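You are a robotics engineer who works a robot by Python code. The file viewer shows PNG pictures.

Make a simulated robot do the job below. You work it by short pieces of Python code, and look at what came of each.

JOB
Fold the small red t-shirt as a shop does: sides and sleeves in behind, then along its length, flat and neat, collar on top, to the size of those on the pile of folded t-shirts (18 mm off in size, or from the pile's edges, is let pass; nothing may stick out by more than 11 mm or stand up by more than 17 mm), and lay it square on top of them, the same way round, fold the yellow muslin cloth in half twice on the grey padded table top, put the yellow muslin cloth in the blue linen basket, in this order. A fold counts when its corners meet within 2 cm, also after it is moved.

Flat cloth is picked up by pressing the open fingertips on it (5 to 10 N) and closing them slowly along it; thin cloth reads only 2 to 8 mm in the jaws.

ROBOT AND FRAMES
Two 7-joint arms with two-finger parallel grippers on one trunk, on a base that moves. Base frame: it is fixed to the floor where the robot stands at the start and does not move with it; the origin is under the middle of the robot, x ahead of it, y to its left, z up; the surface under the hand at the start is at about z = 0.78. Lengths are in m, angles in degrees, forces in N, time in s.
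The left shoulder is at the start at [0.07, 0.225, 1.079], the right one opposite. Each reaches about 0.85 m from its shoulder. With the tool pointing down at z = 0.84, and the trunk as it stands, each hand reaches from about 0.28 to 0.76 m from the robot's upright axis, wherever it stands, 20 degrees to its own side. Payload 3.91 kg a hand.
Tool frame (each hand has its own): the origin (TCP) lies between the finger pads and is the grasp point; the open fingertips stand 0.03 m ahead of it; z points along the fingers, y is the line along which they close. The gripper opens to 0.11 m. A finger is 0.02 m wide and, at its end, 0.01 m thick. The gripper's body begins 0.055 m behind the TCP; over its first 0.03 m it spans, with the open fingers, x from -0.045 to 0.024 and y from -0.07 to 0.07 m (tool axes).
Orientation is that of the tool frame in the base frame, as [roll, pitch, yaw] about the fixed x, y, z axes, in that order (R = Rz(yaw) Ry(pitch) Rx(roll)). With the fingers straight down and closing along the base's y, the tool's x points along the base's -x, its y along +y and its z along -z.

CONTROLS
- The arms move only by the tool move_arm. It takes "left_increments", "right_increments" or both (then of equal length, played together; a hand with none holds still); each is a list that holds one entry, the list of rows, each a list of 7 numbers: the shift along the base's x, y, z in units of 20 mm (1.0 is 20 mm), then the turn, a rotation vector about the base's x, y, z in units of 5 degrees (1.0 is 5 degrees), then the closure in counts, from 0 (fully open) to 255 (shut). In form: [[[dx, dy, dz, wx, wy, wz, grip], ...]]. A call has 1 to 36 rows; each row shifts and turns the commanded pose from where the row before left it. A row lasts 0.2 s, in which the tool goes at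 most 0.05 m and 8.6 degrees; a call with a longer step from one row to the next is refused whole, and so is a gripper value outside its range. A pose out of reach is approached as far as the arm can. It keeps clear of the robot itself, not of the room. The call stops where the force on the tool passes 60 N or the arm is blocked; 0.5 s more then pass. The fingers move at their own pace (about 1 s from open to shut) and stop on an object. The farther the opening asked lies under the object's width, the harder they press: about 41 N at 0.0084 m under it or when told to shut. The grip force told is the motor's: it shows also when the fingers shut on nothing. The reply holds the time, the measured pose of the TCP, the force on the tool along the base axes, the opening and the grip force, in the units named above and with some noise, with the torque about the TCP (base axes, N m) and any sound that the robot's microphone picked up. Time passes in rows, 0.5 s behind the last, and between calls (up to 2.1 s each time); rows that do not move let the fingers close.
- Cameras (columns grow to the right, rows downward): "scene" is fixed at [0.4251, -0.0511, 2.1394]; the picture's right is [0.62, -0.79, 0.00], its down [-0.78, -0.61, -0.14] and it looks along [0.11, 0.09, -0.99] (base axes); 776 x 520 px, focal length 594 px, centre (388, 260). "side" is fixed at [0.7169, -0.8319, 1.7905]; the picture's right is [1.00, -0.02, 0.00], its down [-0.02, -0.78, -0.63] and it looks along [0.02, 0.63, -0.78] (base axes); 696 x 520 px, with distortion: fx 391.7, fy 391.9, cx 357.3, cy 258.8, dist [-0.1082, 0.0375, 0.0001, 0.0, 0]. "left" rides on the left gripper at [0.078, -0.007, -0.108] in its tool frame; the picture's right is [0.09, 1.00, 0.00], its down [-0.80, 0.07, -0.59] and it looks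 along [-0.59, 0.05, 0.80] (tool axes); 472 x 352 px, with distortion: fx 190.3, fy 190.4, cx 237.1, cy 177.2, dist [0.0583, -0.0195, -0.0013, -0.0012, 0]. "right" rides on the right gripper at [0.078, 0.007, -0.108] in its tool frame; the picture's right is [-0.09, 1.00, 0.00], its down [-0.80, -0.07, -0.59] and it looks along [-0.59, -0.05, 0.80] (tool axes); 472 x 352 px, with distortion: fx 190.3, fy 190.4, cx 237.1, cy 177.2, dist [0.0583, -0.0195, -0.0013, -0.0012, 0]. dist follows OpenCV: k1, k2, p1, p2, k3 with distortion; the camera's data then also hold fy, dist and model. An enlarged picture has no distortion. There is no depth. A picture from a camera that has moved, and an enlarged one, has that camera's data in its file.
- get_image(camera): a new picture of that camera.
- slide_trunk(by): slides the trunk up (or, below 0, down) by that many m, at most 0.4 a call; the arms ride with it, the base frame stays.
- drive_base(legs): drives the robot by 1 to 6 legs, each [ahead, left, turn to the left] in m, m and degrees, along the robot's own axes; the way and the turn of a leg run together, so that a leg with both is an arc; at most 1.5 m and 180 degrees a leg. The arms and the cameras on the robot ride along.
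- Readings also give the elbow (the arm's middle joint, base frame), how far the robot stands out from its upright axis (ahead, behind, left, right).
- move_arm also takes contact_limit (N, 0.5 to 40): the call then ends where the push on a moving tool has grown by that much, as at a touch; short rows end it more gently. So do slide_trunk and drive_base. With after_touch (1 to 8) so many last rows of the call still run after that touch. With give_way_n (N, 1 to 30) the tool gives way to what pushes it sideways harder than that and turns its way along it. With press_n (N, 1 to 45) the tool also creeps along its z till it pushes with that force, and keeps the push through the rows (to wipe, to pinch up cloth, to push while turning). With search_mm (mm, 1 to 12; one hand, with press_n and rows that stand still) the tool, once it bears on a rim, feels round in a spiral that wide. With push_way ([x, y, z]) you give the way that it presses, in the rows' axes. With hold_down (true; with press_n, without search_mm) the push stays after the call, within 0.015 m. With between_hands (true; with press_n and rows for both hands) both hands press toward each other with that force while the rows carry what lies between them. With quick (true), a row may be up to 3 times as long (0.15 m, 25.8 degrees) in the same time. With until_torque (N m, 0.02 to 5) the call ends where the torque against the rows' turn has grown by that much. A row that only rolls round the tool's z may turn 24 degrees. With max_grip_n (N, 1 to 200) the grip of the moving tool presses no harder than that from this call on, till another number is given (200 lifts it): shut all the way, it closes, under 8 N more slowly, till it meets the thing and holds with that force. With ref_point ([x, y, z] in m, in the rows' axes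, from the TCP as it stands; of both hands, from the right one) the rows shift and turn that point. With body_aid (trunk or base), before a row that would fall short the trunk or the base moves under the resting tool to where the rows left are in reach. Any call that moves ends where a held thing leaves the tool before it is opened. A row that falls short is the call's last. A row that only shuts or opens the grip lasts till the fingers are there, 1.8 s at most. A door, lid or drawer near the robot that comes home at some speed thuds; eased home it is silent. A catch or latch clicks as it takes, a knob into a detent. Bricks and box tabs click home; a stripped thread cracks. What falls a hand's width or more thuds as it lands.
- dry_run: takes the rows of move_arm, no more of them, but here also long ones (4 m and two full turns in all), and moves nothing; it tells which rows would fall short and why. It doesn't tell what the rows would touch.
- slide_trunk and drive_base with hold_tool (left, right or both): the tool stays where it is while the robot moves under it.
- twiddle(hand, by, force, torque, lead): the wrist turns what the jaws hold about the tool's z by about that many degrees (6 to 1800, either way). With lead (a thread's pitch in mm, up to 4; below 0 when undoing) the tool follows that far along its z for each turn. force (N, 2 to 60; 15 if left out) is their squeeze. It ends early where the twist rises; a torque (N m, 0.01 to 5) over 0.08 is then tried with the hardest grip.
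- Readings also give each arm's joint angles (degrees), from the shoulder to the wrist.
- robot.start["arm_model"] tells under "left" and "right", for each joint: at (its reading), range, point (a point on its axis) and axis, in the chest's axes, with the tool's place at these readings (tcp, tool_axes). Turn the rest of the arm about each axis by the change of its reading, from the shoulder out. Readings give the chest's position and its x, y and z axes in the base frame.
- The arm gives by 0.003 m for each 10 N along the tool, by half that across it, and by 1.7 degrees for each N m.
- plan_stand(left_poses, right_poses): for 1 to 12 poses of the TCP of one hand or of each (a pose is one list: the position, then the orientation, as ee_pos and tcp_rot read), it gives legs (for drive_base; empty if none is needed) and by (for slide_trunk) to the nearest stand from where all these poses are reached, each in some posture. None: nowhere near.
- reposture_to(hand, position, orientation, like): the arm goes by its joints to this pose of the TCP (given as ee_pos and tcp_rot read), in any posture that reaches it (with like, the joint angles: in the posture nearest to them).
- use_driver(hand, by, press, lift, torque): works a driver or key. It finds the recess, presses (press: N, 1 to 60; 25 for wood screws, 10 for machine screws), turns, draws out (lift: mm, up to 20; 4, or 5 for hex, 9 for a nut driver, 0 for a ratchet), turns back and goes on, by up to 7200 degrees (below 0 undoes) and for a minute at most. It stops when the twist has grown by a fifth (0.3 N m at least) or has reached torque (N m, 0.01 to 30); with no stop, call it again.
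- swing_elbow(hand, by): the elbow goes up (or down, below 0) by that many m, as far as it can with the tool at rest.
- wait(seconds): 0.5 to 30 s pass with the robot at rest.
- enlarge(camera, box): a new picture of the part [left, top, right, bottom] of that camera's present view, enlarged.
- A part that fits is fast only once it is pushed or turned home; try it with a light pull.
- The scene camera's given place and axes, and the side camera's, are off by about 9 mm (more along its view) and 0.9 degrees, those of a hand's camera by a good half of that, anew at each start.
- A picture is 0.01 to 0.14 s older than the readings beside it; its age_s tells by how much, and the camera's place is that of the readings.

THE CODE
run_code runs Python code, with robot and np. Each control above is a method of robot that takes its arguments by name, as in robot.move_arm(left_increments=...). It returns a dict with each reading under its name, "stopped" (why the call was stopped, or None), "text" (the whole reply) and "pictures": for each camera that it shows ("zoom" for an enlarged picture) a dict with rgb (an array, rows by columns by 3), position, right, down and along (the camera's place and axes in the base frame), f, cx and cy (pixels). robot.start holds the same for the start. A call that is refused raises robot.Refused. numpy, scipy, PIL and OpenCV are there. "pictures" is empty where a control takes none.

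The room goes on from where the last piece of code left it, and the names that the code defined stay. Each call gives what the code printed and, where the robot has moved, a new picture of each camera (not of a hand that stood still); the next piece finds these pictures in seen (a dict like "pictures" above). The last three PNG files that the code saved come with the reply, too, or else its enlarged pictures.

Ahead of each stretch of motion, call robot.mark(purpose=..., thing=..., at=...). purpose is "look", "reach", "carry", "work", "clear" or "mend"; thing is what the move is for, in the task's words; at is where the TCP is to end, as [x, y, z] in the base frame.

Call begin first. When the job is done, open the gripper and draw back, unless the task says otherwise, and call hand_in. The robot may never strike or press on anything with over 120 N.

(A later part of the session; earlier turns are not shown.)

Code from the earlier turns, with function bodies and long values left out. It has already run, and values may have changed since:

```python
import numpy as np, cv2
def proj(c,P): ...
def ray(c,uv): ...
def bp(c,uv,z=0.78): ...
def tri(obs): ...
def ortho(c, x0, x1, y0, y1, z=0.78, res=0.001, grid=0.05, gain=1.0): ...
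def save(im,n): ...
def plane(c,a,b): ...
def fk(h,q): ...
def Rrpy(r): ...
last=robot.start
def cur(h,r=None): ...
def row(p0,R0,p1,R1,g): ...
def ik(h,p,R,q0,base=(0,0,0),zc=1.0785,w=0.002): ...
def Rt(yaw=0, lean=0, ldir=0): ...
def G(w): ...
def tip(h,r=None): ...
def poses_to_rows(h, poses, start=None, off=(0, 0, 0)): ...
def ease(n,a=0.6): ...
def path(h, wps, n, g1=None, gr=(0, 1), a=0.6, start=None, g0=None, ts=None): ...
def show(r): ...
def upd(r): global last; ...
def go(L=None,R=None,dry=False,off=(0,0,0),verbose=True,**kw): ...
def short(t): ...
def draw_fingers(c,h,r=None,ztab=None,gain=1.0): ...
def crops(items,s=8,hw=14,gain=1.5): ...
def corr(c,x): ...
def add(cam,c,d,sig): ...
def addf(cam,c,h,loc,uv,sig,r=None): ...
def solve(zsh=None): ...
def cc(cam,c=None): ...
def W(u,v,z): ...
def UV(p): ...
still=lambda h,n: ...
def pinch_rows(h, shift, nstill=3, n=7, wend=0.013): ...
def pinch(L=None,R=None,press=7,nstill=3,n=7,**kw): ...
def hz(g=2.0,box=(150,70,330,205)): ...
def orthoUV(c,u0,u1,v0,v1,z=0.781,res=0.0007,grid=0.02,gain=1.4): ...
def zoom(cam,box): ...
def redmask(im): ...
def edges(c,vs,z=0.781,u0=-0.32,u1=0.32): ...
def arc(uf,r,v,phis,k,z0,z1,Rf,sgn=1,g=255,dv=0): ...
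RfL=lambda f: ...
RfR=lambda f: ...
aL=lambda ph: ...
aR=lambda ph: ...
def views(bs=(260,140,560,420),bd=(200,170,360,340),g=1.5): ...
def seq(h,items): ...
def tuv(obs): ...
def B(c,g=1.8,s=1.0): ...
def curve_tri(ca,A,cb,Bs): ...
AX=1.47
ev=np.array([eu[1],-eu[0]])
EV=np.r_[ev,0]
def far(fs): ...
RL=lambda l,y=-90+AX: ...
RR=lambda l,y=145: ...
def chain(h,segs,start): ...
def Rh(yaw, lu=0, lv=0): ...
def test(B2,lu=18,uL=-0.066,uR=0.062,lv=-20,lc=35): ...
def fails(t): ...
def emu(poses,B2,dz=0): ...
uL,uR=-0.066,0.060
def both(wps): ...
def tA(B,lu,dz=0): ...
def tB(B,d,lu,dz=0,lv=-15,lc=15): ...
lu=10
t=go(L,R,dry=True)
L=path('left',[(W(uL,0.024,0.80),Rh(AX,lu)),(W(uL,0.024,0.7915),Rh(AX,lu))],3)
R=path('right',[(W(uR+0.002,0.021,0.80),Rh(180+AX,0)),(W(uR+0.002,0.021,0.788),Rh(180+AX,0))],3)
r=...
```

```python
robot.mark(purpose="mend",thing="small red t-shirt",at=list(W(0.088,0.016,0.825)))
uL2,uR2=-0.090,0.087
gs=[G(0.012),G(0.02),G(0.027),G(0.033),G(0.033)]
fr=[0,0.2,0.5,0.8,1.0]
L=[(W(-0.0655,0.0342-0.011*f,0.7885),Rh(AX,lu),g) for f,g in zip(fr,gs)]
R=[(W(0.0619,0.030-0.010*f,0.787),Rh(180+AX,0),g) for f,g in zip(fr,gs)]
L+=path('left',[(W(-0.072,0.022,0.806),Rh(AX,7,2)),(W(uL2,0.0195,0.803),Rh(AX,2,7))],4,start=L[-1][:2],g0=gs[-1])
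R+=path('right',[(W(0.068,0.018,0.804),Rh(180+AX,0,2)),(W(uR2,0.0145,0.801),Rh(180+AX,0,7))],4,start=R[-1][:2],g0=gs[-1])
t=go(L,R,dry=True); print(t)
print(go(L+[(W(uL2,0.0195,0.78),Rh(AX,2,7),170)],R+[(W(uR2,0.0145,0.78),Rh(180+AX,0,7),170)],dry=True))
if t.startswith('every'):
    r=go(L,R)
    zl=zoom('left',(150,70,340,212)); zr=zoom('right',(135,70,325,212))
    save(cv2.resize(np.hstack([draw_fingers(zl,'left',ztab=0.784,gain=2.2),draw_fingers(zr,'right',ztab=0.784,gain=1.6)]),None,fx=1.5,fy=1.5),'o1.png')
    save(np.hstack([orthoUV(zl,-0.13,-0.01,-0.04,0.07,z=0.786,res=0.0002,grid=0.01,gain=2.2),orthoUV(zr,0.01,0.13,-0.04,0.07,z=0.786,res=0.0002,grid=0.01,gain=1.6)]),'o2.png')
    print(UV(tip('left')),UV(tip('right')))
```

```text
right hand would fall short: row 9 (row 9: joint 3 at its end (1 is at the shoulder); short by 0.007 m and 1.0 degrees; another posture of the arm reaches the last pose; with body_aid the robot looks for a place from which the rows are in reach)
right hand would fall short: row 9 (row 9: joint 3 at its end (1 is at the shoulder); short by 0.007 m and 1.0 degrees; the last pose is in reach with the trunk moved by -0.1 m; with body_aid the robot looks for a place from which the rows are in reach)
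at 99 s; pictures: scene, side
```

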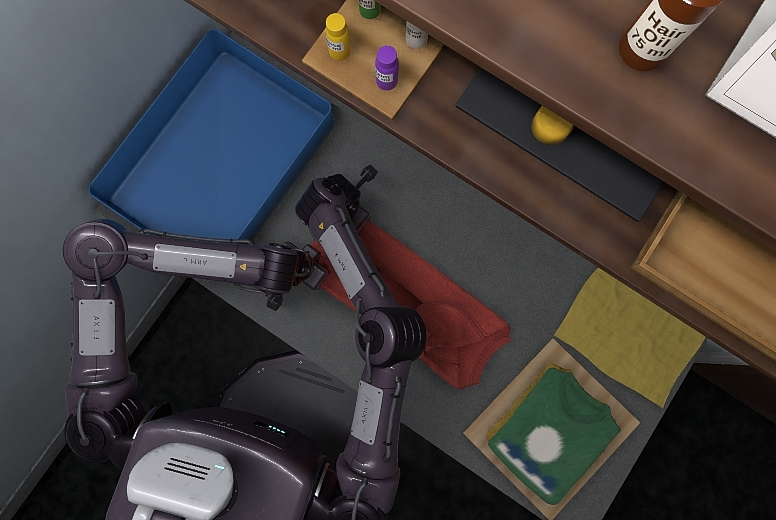

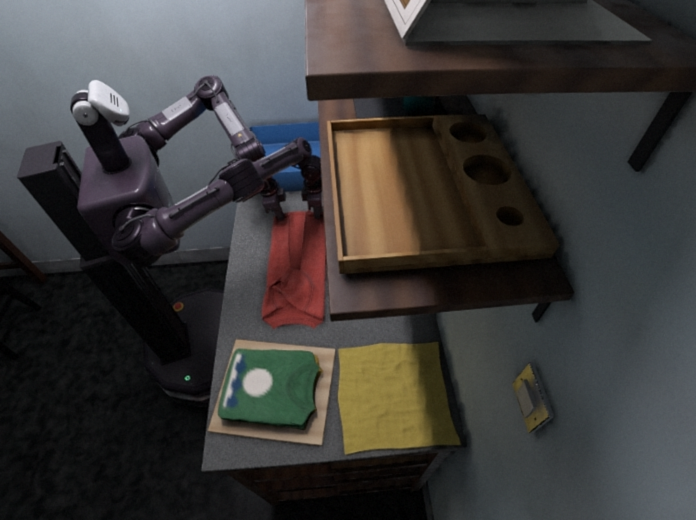

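```python
L=[(W(-0.0655,0.0342-0.011*f,0.7885),Rh(AX,lu),g) for f,g in zip(fr,gs)]
R=[(W(0.0619,0.030-0.010*f,0.787),Rh(180+AX,0),g) for f,g in zip(fr,gs)]
L+=path('left',[(W(-0.072,0.022,0.806),Rh(AX,7,2)),(W(uL2,0.0195,0.803),Rh(AX,2,7))],4,start=L[-1][:2],g0=gs[-1])
R+=path('right',[(W(0.068,0.018,0.804),Rh(180+AX,2,2)),(W(uR2,0.0145,0.801),Rh(180+AX,5,7))],4,start=R[-1][:2],g0=gs[-1])
t=go(L+[(W(uL2,0.0195,0.78),Rh(AX,2,7),170)],R+[(W(uR2,0.0145,0.78),Rh(180+AX,5,7),170)],dry=True); print(t)
if t.startswith('every'):
    r=go(L,R)
    zl=zoom('left',(150,70,340,212)); zr=zoom('right',(135,70,325,212))
    save(cv2.resize(np.hstack([draw_fingers(zl,'left',ztab=0.784,gain=2.2),draw_fingers(zr,'right',ztab=0.784,gain=1.6)]),None,fx=1.5,fy=1.5),'o1.png')
    save(np.hstack([orthoUV(zl,-0.13,-0.01,-0.04,0.07,z=0.786,res=0.0002,grid=0.01,gain=2.2),orthoUV(zr,0.01,0.13,-0.04,0.07,z=0.786,res=0.0002,grid=0.01,gain=1.6)]),'o2.png')
    print(UV(tip('left')),UV(tip('right')))
```

```text
every row is in reach
t 101.9 stopped None
  left tip [0.4477 0.1992 0.7994] rot [-172.9, 1.5, -178.5] F [0.9, 1.6, -0.8] w 0.0335 gf 0.1 q [108.2, 26.4, -109.2, 105.1, -68.2, 14.9, 150.7]
  right tip [0.6249 0.2079 0.7965] rot [172.5, -4.9, 2.1] F [-1.0, 0.7, 0.1] w 0.0335 gf 0.1 q [105.4, -19.7, -141.8, 39.1, -68.7, 45.9, -12.1]
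  base [0.0418, -0.0015, 20.1] chest [0.047, 0.0028, 1.0783]
[[-0.0904  0.0209]] [[0.087  0.0168]]
at 102 s; pictures: scene, right, left, side, o1.png, o2.png
```

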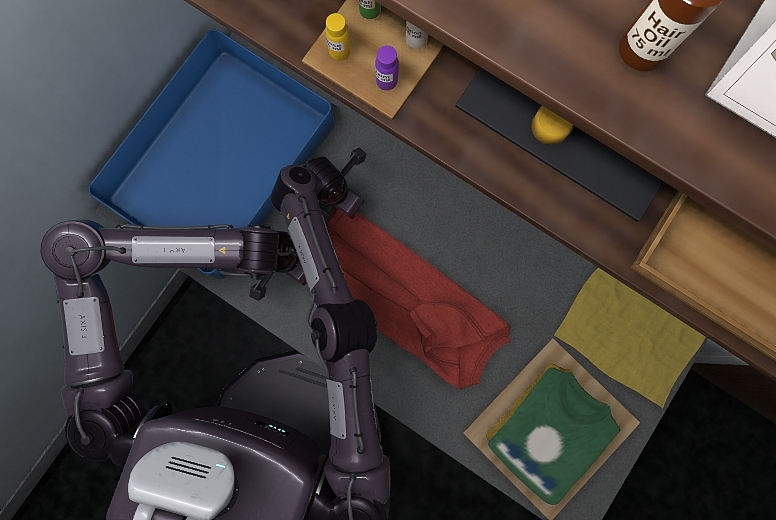

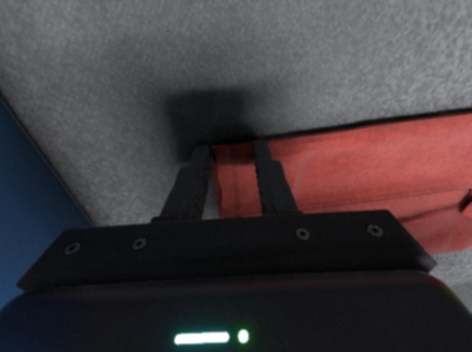

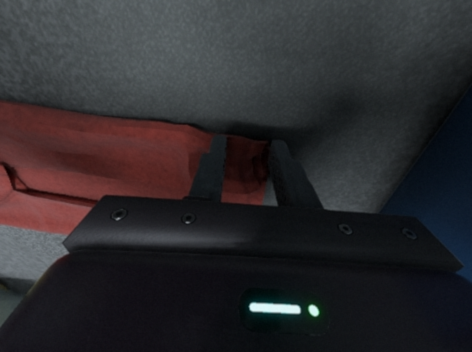

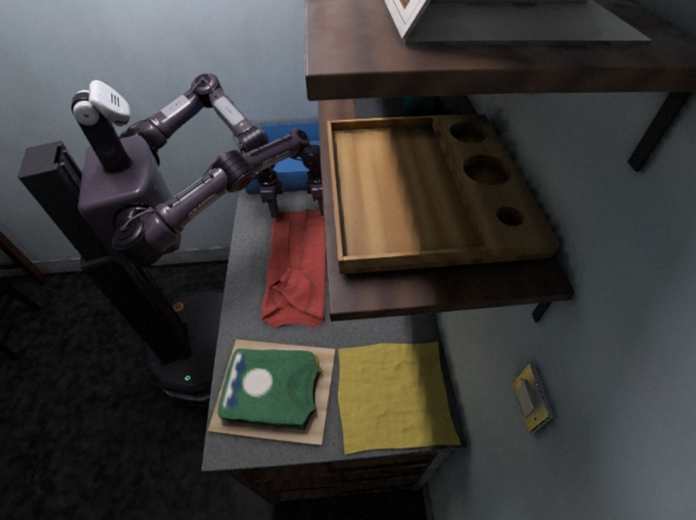

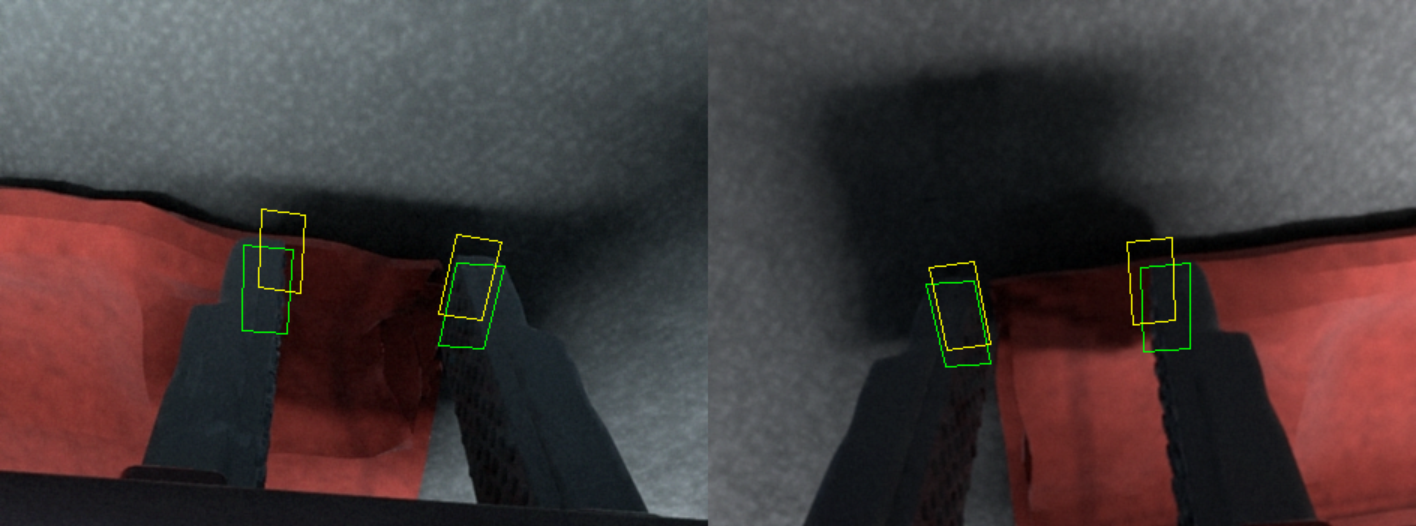

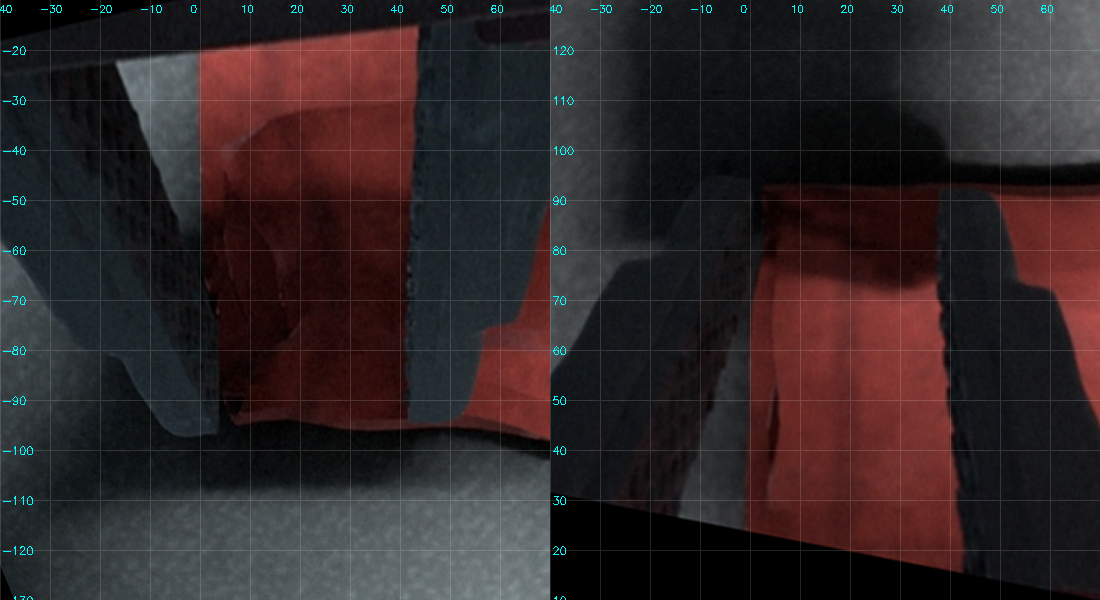

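```python
robot.mark(purpose="work",thing="small red t-shirt",at=list(W(0.085,0.028,0.814)))
uL2,uR2=-0.087,0.085
L=path('left',[(W(uL2,0.017,0.786),Rh(AX,2,7))],2)
R=path('right',[(W(uR2,0.015,0.7845),Rh(180+AX,5,7))],2)
r=go(L,R)
r=pinch(EV*0.9,EV*0.9,press=8,nstill=6,n=5,push_way=[0,0,-1])
print(UV(tip('left')),UV(tip('right')))
_=hz(box=(160,85,320,205),g=2.4)
```

```text
t 102.9 stopped None
  left tip [0.4508 0.2035 0.786 ] rot [-172.8, 2.2, -178.4] F [0.4, -1.8, -0.7] w 0.0335 gf 0.1 q [106.7, 26.9, -110.2, 104.7, -66.8, 12.9, 149.6]
  right tip [0.6232 0.2093 0.7846] rot [173.2, -5.0, 2.1] F [-1.1, 0.9, 0.8] w 0.0335 gf 0.1 q [104.4, -18.7, -140.2, 40.2, -67.7, 43.3, -11.0]
  base [0.0418, -0.0015, 20.1] chest [0.0469, 0.0027, 1.0784]
t 106.4 stopped None
  left tip [0.4513 0.1929 0.7829] rot [-172.9, 2.5, -178.2] F [2.8, 6.3, 9.3] w 0.0047 gf 8.8 q [105.7, 25.1, -109.5, 104.2, -66.8, 11.8, 151.0]
  right tip [0.622  0.1987 0.7835] rot [173.1, -4.8, 2.1] F [2.7, 6.0, 7.7] w 0.0059 gf 7.7 q [105.4, -15.5, -137.7, 44.6, -67.7, 40.3, -10.6]
  base [0.0418, -0.0014, 20.1] chest [0.0451, 0.0033, 1.0785]
[[-0.0869  0.0273]] [[0.0839 0.0259]]
at 106 s; pictures: scene, right, left, side, hz.png
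```

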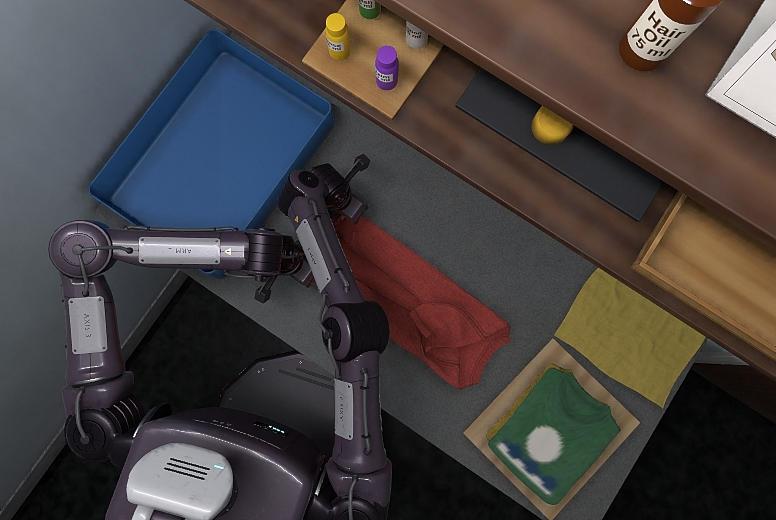

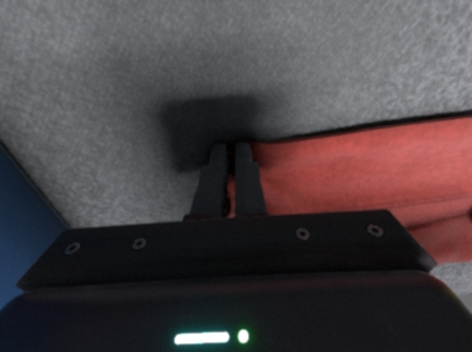

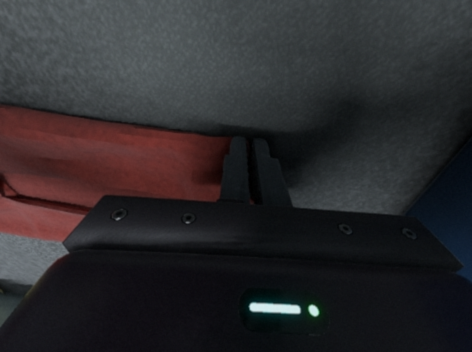

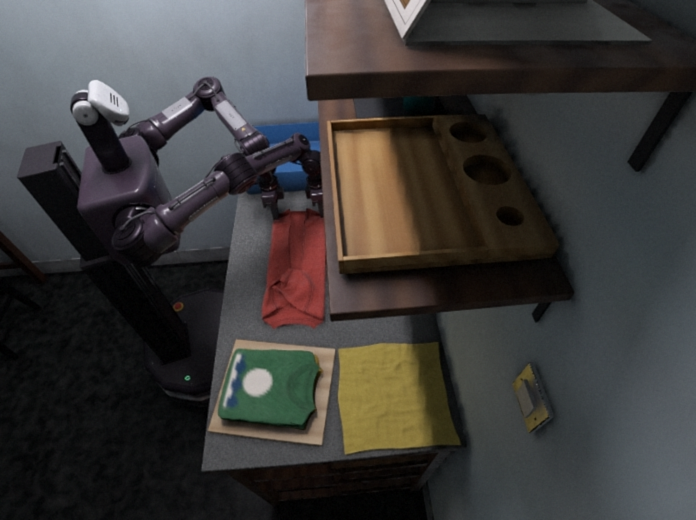

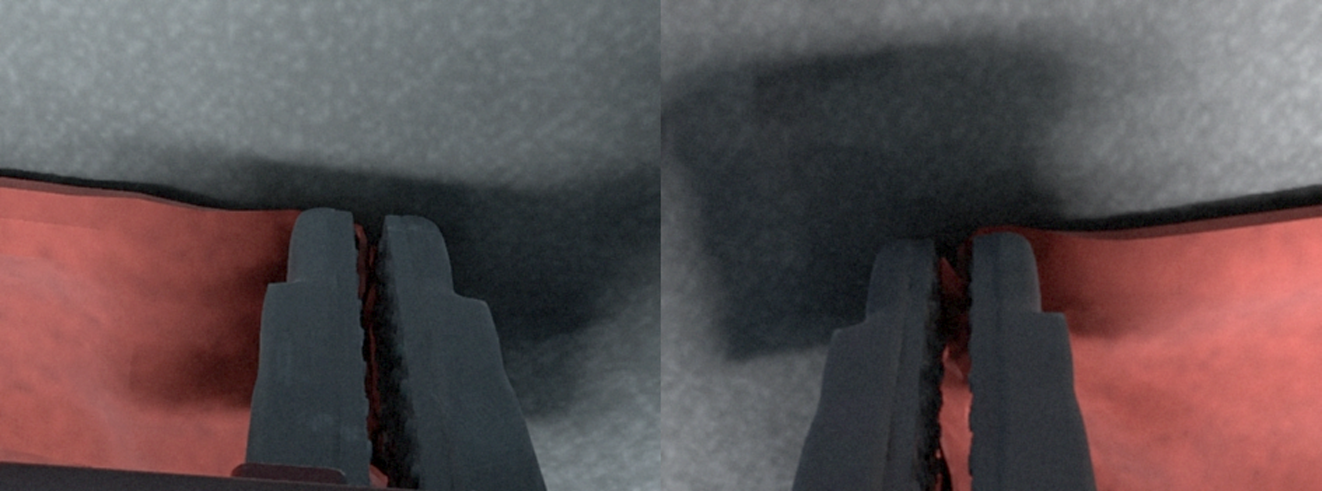

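```python
def hem(wps,g=255):
    return ([(W(uL2,v,z),Rh(AX,2,lv),g) for v,z,lv in wps],[(W(uR2,v,z),Rh(180+AX,3,lv),g) for v,z,lv in wps])
x0,y0,th0=last['robot x, y, heading']
for d in (0.27,0.29,0.31):
    L,R=hem([(0.11+d,0.885,0),(0.44,0.84,-10),(0.444,0.80,-20),(0.48,0.80,-5),(0.48,0.86,0)])
    B2=(x0+ev[0]*d,y0+ev[1]*d,th0)
    print(d,fails(go(emu(L,B2),emu(R,B2),dry=True)))
wl,wr=hem([(0.05,0.84,6),(0.11,0.886,3)])
L=path('left',[w[:2] for w in wl],8,a=0.5); R=path('right',[w[:2] for w in wr],8,a=0.5)
t=go(L,R,dry=True); print(t)
if t.startswith('every'):
    robot.mark(purpose="work",thing="small red t-shirt",at=list(W(0.085,0.444,0.83)))
    r=go(L,R)
    _=hz(box=(90,20,390,245),g=2.2); a,b=views(bd=(250,170,345,335))
```

```text
0.27 {'left': ([3, 4], "the arm would meet the robot's body")}
0.29 {'left': ([3], "the arm would meet the robot's body")}
0.31 {}
every row is in reach
t 109.1 stopped None
  left tip [0.4526 0.1078 0.8819] rot [-176.8, 1.7, -178.4] F [2.9, 1.8, 0.5] w 0.0043 gf 7.4 q [119.6, 9.7, -104.0, 100.1, -72.1, 26.2, 163.4]
  right tip [0.6261 0.1121 0.882 ] rot [177.1, -3.2, 1.3] F [-0.3, 1.6, -0.6] w 0.0055 gf 6.2 q [121.6, 6.9, -127.7, 70.6, -71.9, 36.4, -12.4]
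  base [0.0418, -0.0015, 20.1] chest [0.0473, 0.0017, 1.0786]
at 109 s; pictures: scene, right, left, side, hz.png, v.png
```

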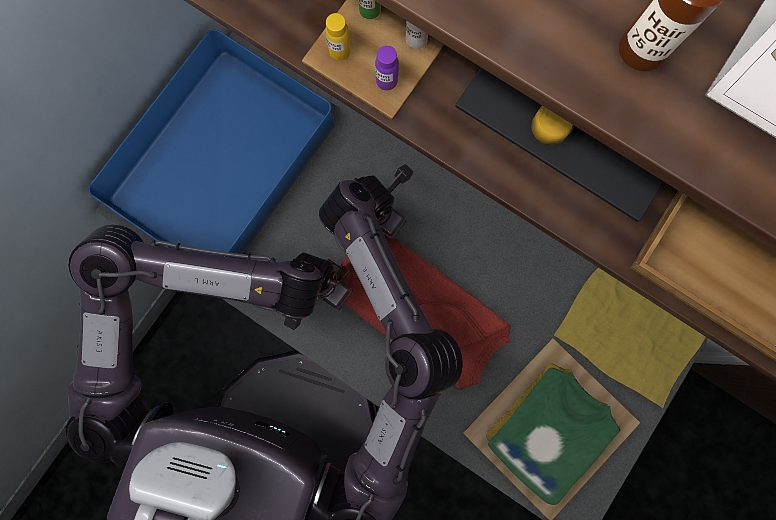

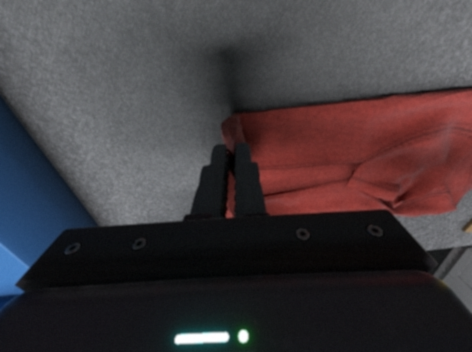

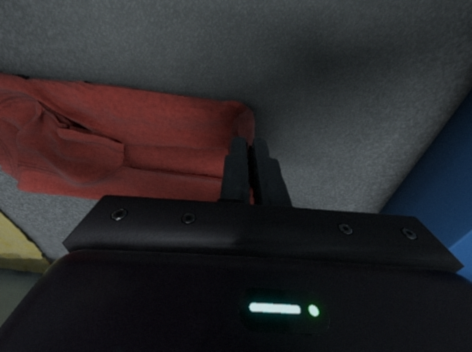

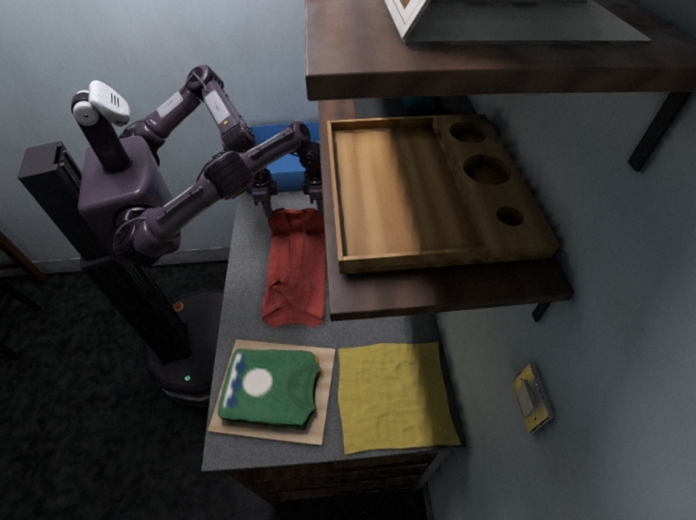

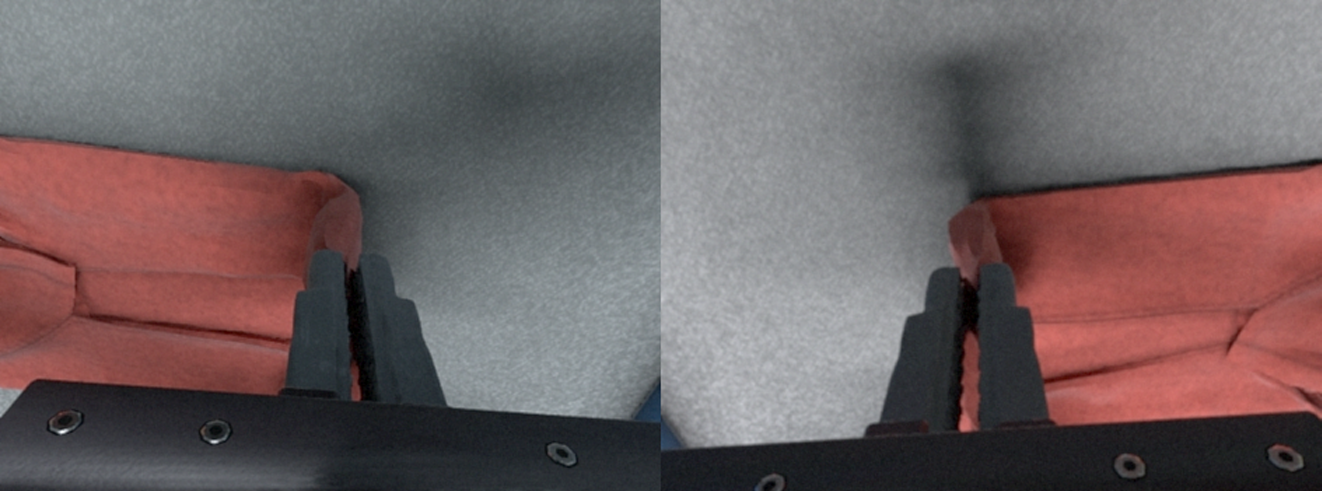

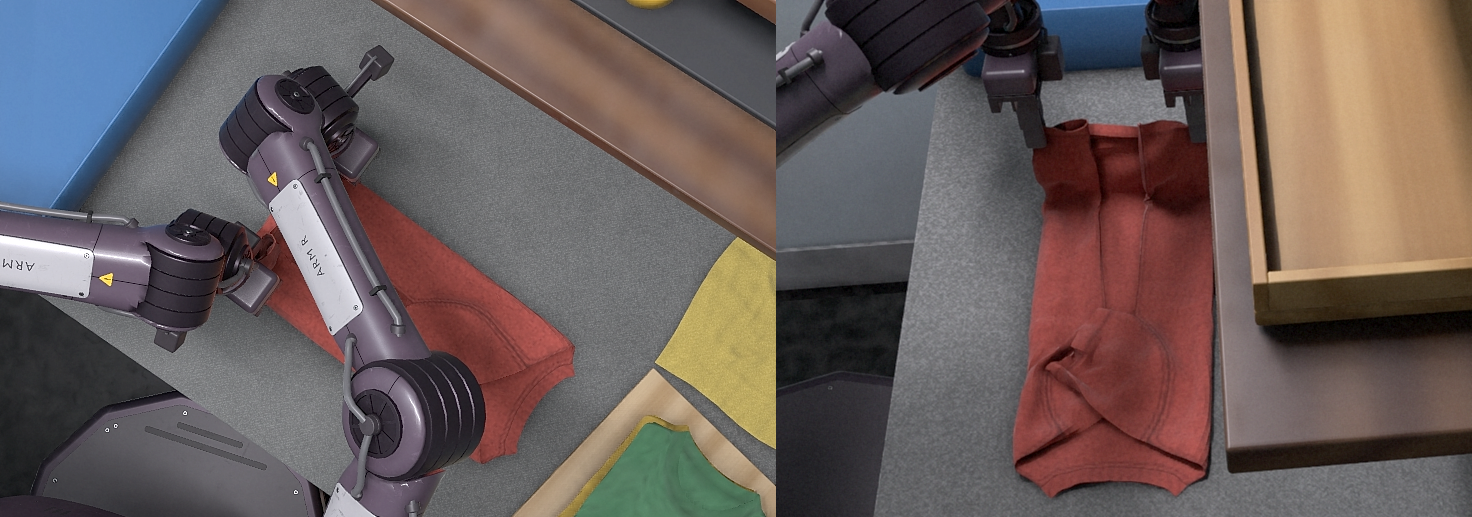

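```python
def drive_world(dx,dy,dth=0,**kw):
    th=np.radians(last['robot x, y, heading'][2])
    r=upd(robot.drive_base(legs=[[float(dx*np.cos(th)+dy*np.sin(th)),float(-dx*np.sin(th)+dy*np.cos(th)),float(dth)]],**kw)); show(r); return r
robot.mark(purpose="work",thing="small red t-shirt",at=list(W(0.085,0.405,0.912)))
r=drive_world(*(ev*0.293))
print(UV(tip('left')),UV(tip('right')))
_=hz(box=(60,0,420,270),g=2.2); a,b=views(bd=(250,215,345,335)); save(orthoUV(a,-0.16,0.2,0.1,0.55,z=0.786),'o1.png')
```

```text
t 111.9 stopped None
  left tip [ 0.4592 -0.1865  0.8816] rot [-176.9, 1.6, -178.5] F [3.5, 2.2, -1.1] w 0.0043 gf 7.8 q [119.6, 9.5, -104.1, 100.0, -72.2, 26.2, 163.3]
  right tip [ 0.6325 -0.1822  0.8815] rot [177.1, -3.2, 1.4] F [-0.6, 1.5, -0.5] w 0.0055 gf 5.5 q [121.6, 7.0, -127.7, 70.6, -71.8, 36.3, -12.3]
  base [0.0497, -0.292, 20.4] chest [0.0536, -0.2925, 1.0786]
[[-0.0888  0.4068]] [[0.0846 0.4069]]
at 112 s; pictures: scene, right, left, side, hz.png, v.png, o1.png
```

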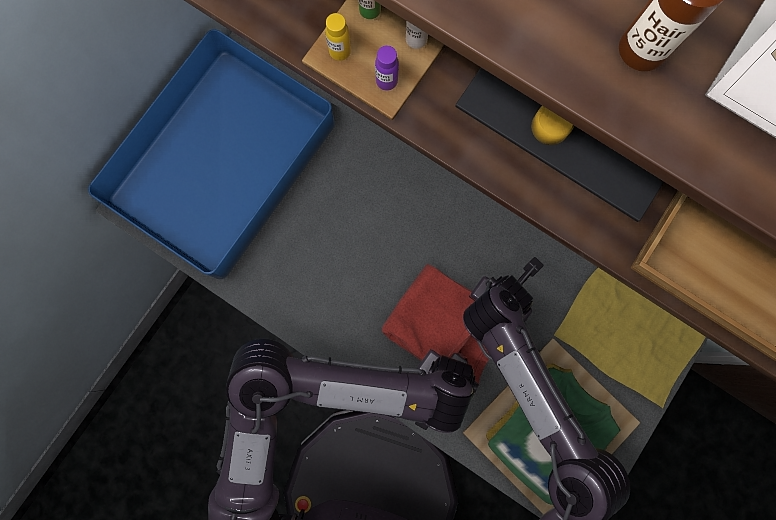

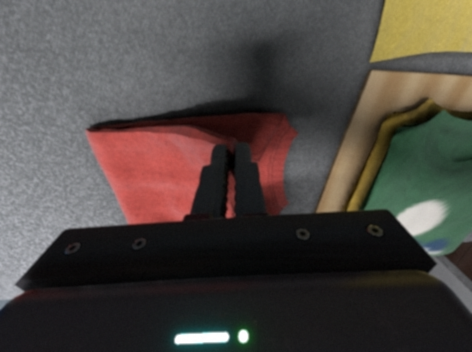

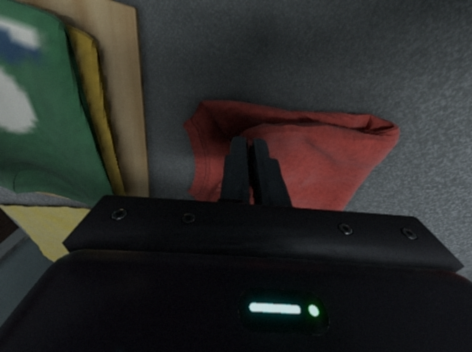

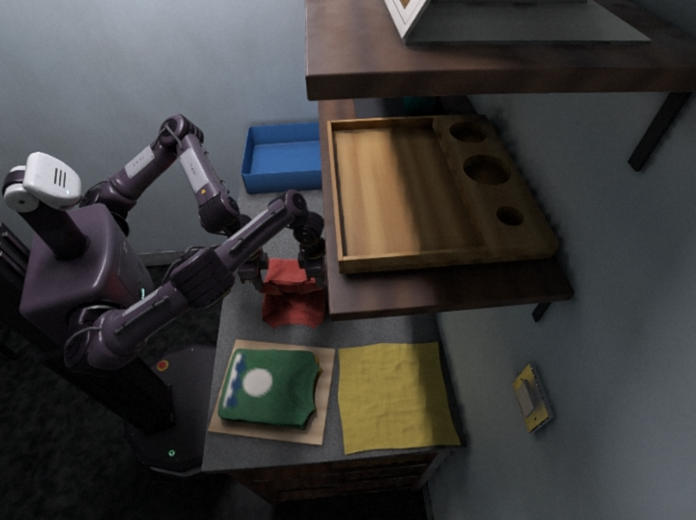

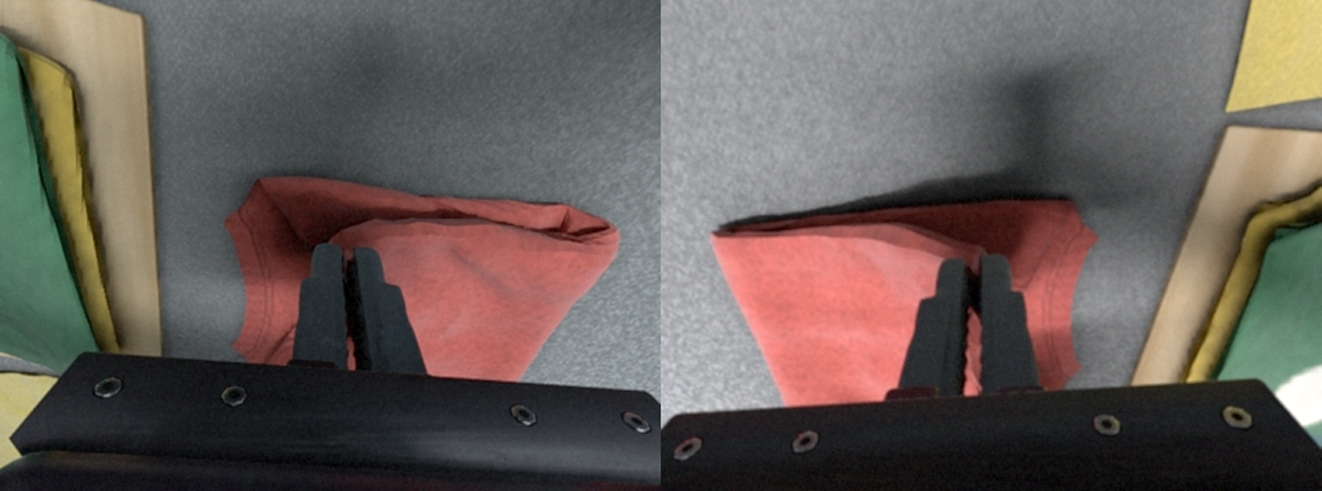

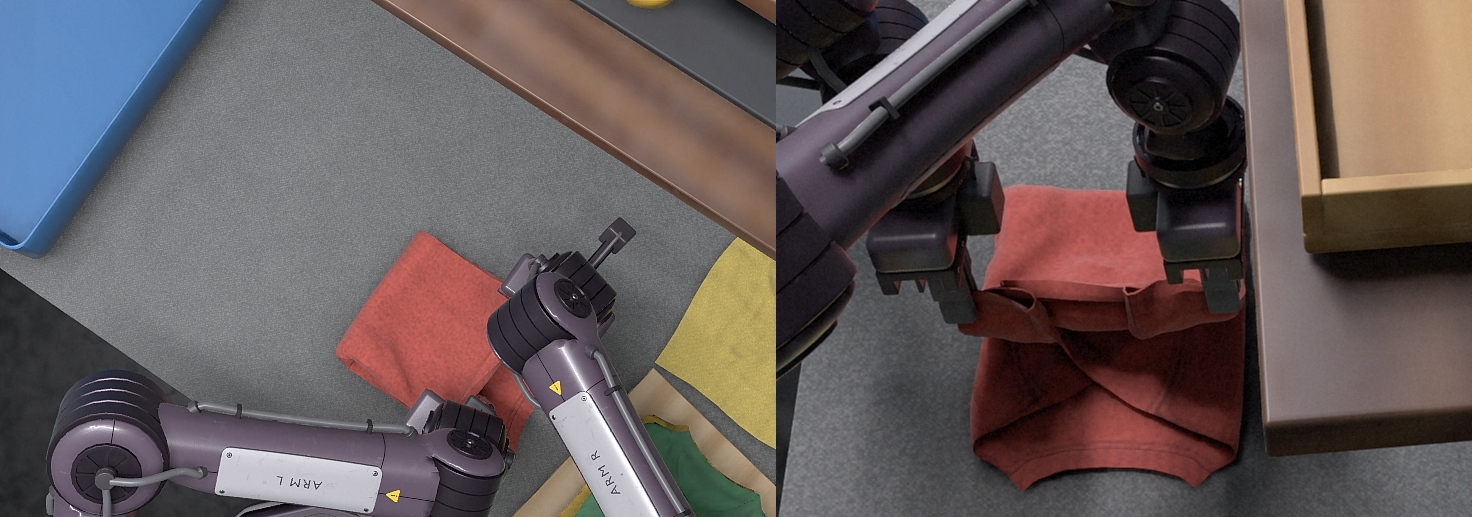

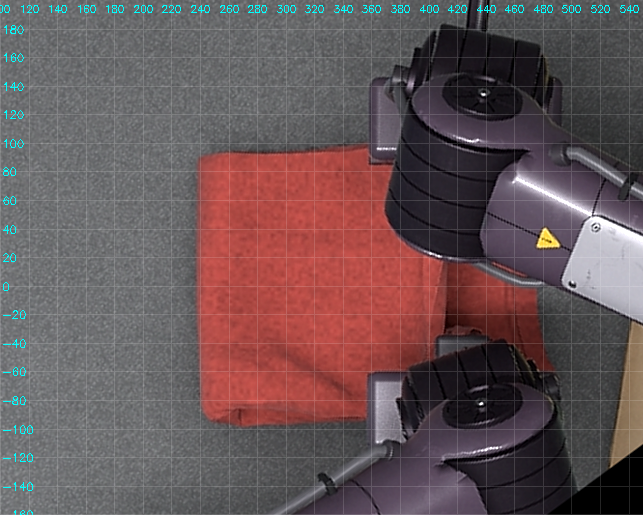

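```python
wl,wr=hem([(0.428,0.845,-8),(0.441,0.799,-18)])
L=path('left',[w[:2] for w in wl],8,a=0.6); R=path('right',[w[:2] for w in wr],8,a=0.6)
t=go(L,R,dry=True); print(t)
if t.startswith('every'):
    robot.mark(purpose="work",thing="small red t-shirt",at=list(W(0.085,0.45,0.828)))
    r=go(L,R)
    print(UV(tip('left')),UV(tip('right')))
    _=hz(box=(100,40,380,250),g=2.2); a,b=views(bd=(250,240,345,335)); save(orthoUV(a,-0.16,0.2,0.1,0.55,z=0.79),'o1.png')
```

```text
every row is in reach
t 114.9 stopped None
  left tip [ 0.4618 -0.2211  0.7993] rot [162.2, 2.1, -179.1] F [1.5, -0.2, -1.4] w 0.0043 gf 7.1 q [113.3, -17.9, -111.9, 83.2, -81.8, 20.0, 166.8]
  right tip [ 0.6345 -0.2175  0.7992] rot [-162.0, -2.9, 0.4] F [1.5, 2.7, -0.9] w 0.0051 gf 5.4 q [112.3, 35.0, -123.0, 91.1, -50.7, 18.9, -10.7]
  base [0.0497, -0.2921, 20.4] chest [0.0537, -0.2942, 1.0783]
[[-0.087   0.4415]] [[0.0857 0.4423]]
at 116 s; pictures: scene, right, left, side, hz.png, v.png, o1.png
```

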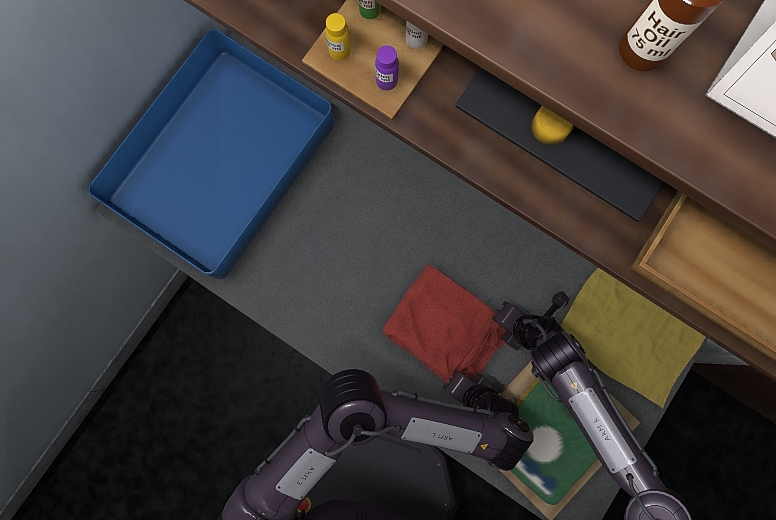

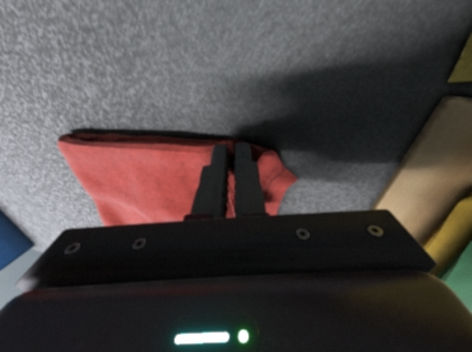

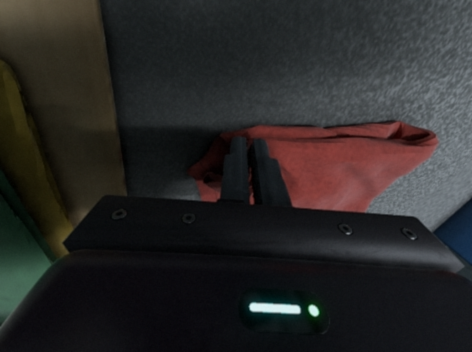

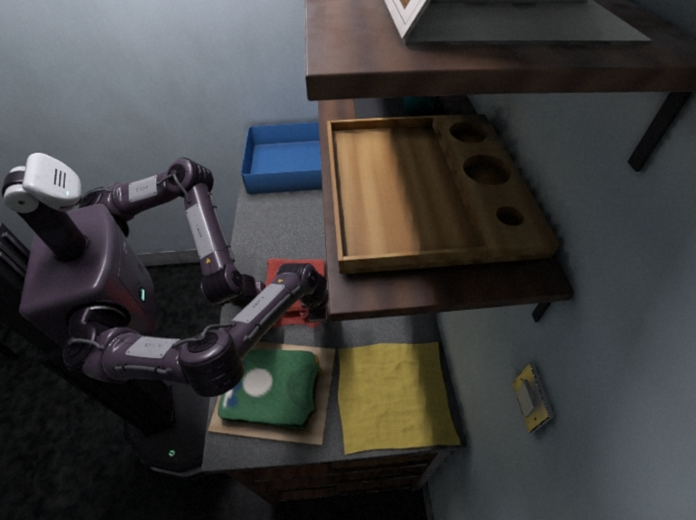

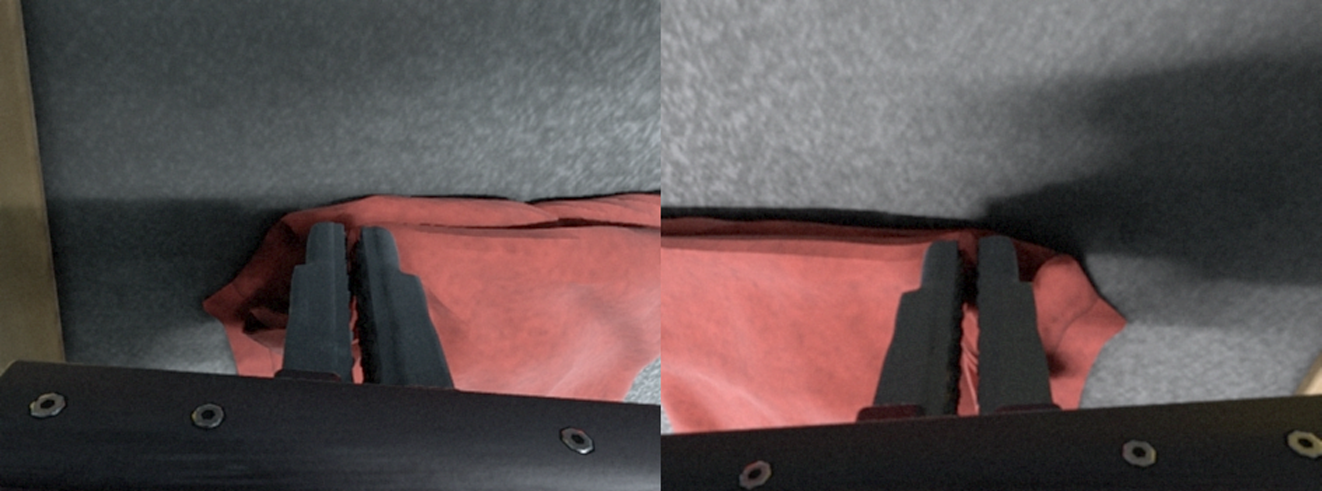

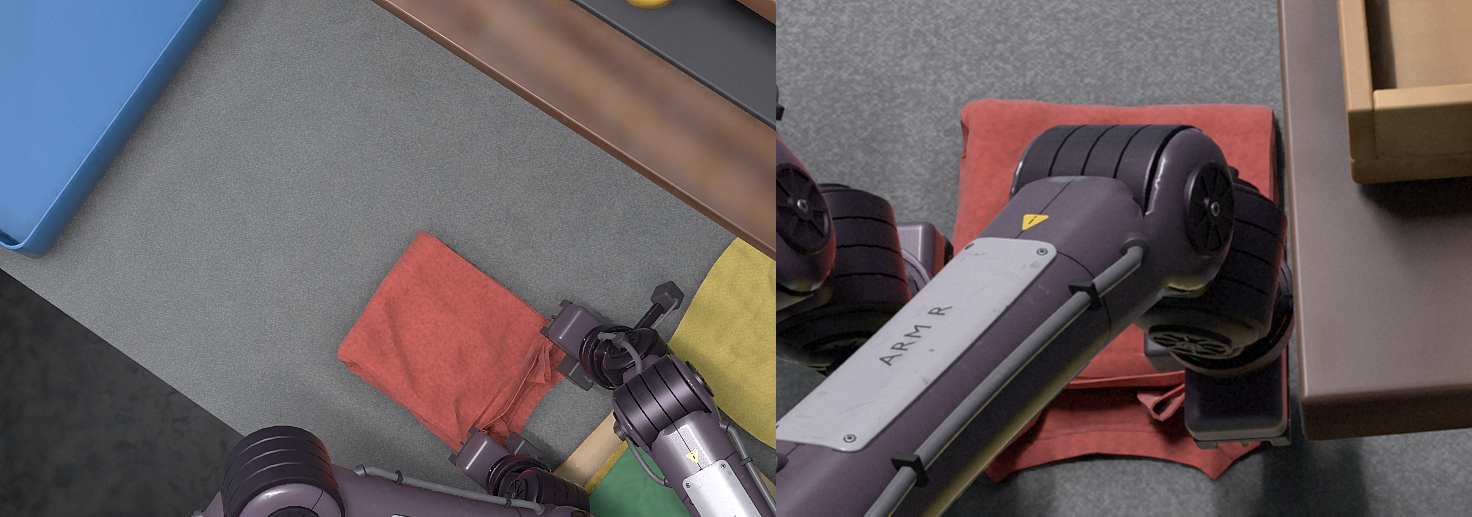

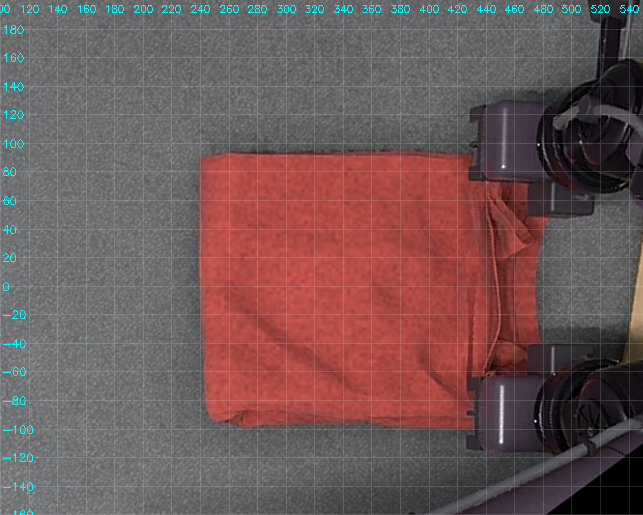

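```python
robot.mark(purpose="clear",thing="small red t-shirt",at=list(W(0.085,0.44,0.89)))
g=G(0.019)
w=[(0.442,0.799,-18,g),(0.442,0.799,-18,g),(0.445,0.799,-16,g),(0.452,0.798,-12,g),(0.461,0.798,-8,g),(0.470,0.799,-5,g),(0.477,0.808,-2,g),(0.476,0.828,0,G(0.026)),(0.462,0.85,3,G(0.036)),(0.44,0.862,6,G(0.036))]
L=[(W(uL2,v,z),Rh(AX,2,lv),gg) for v,z,lv,gg in w]; R=[(W(uR2,v,z),Rh(180+AX,3,lv),gg) for v,z,lv,gg in w]
t=go(L,R,dry=True); print(t)
if t.startswith('every'):
    r=go(L,R)
    _=hz(box=(100,30,380,240),g=2.2); a,b=views(bd=(250,240,345,335)); save(orthoUV(a,-0.16,0.2,0.1,0.55,z=0.79),'o1.png')
```

```text
every row is in reach
t 119.5 stopped None
  left tip [ 0.4618 -0.2177  0.8616] rot [-174.2, 1.7, -178.4] F [1.3, 0.2, 0.1] w 0.0355 gf 0.0 q [115.3, 6.9, -102.7, 98.4, -70.2, 23.1, 165.5]
  right tip [ 0.6331 -0.2129  0.8617] rot [173.9, -3.1, 2.0] F [-0.8, -0.6, -0.6] w 0.0363 gf 0.2 q [119.8, 10.1, -127.1, 73.5, -74.5, 32.1, -14.5]
  base [0.0497, -0.2921, 20.4] chest [0.0537, -0.2929, 1.0778]
at 120 s; pictures: scene, right, left, side, hz.png, v.png, o1.png
```

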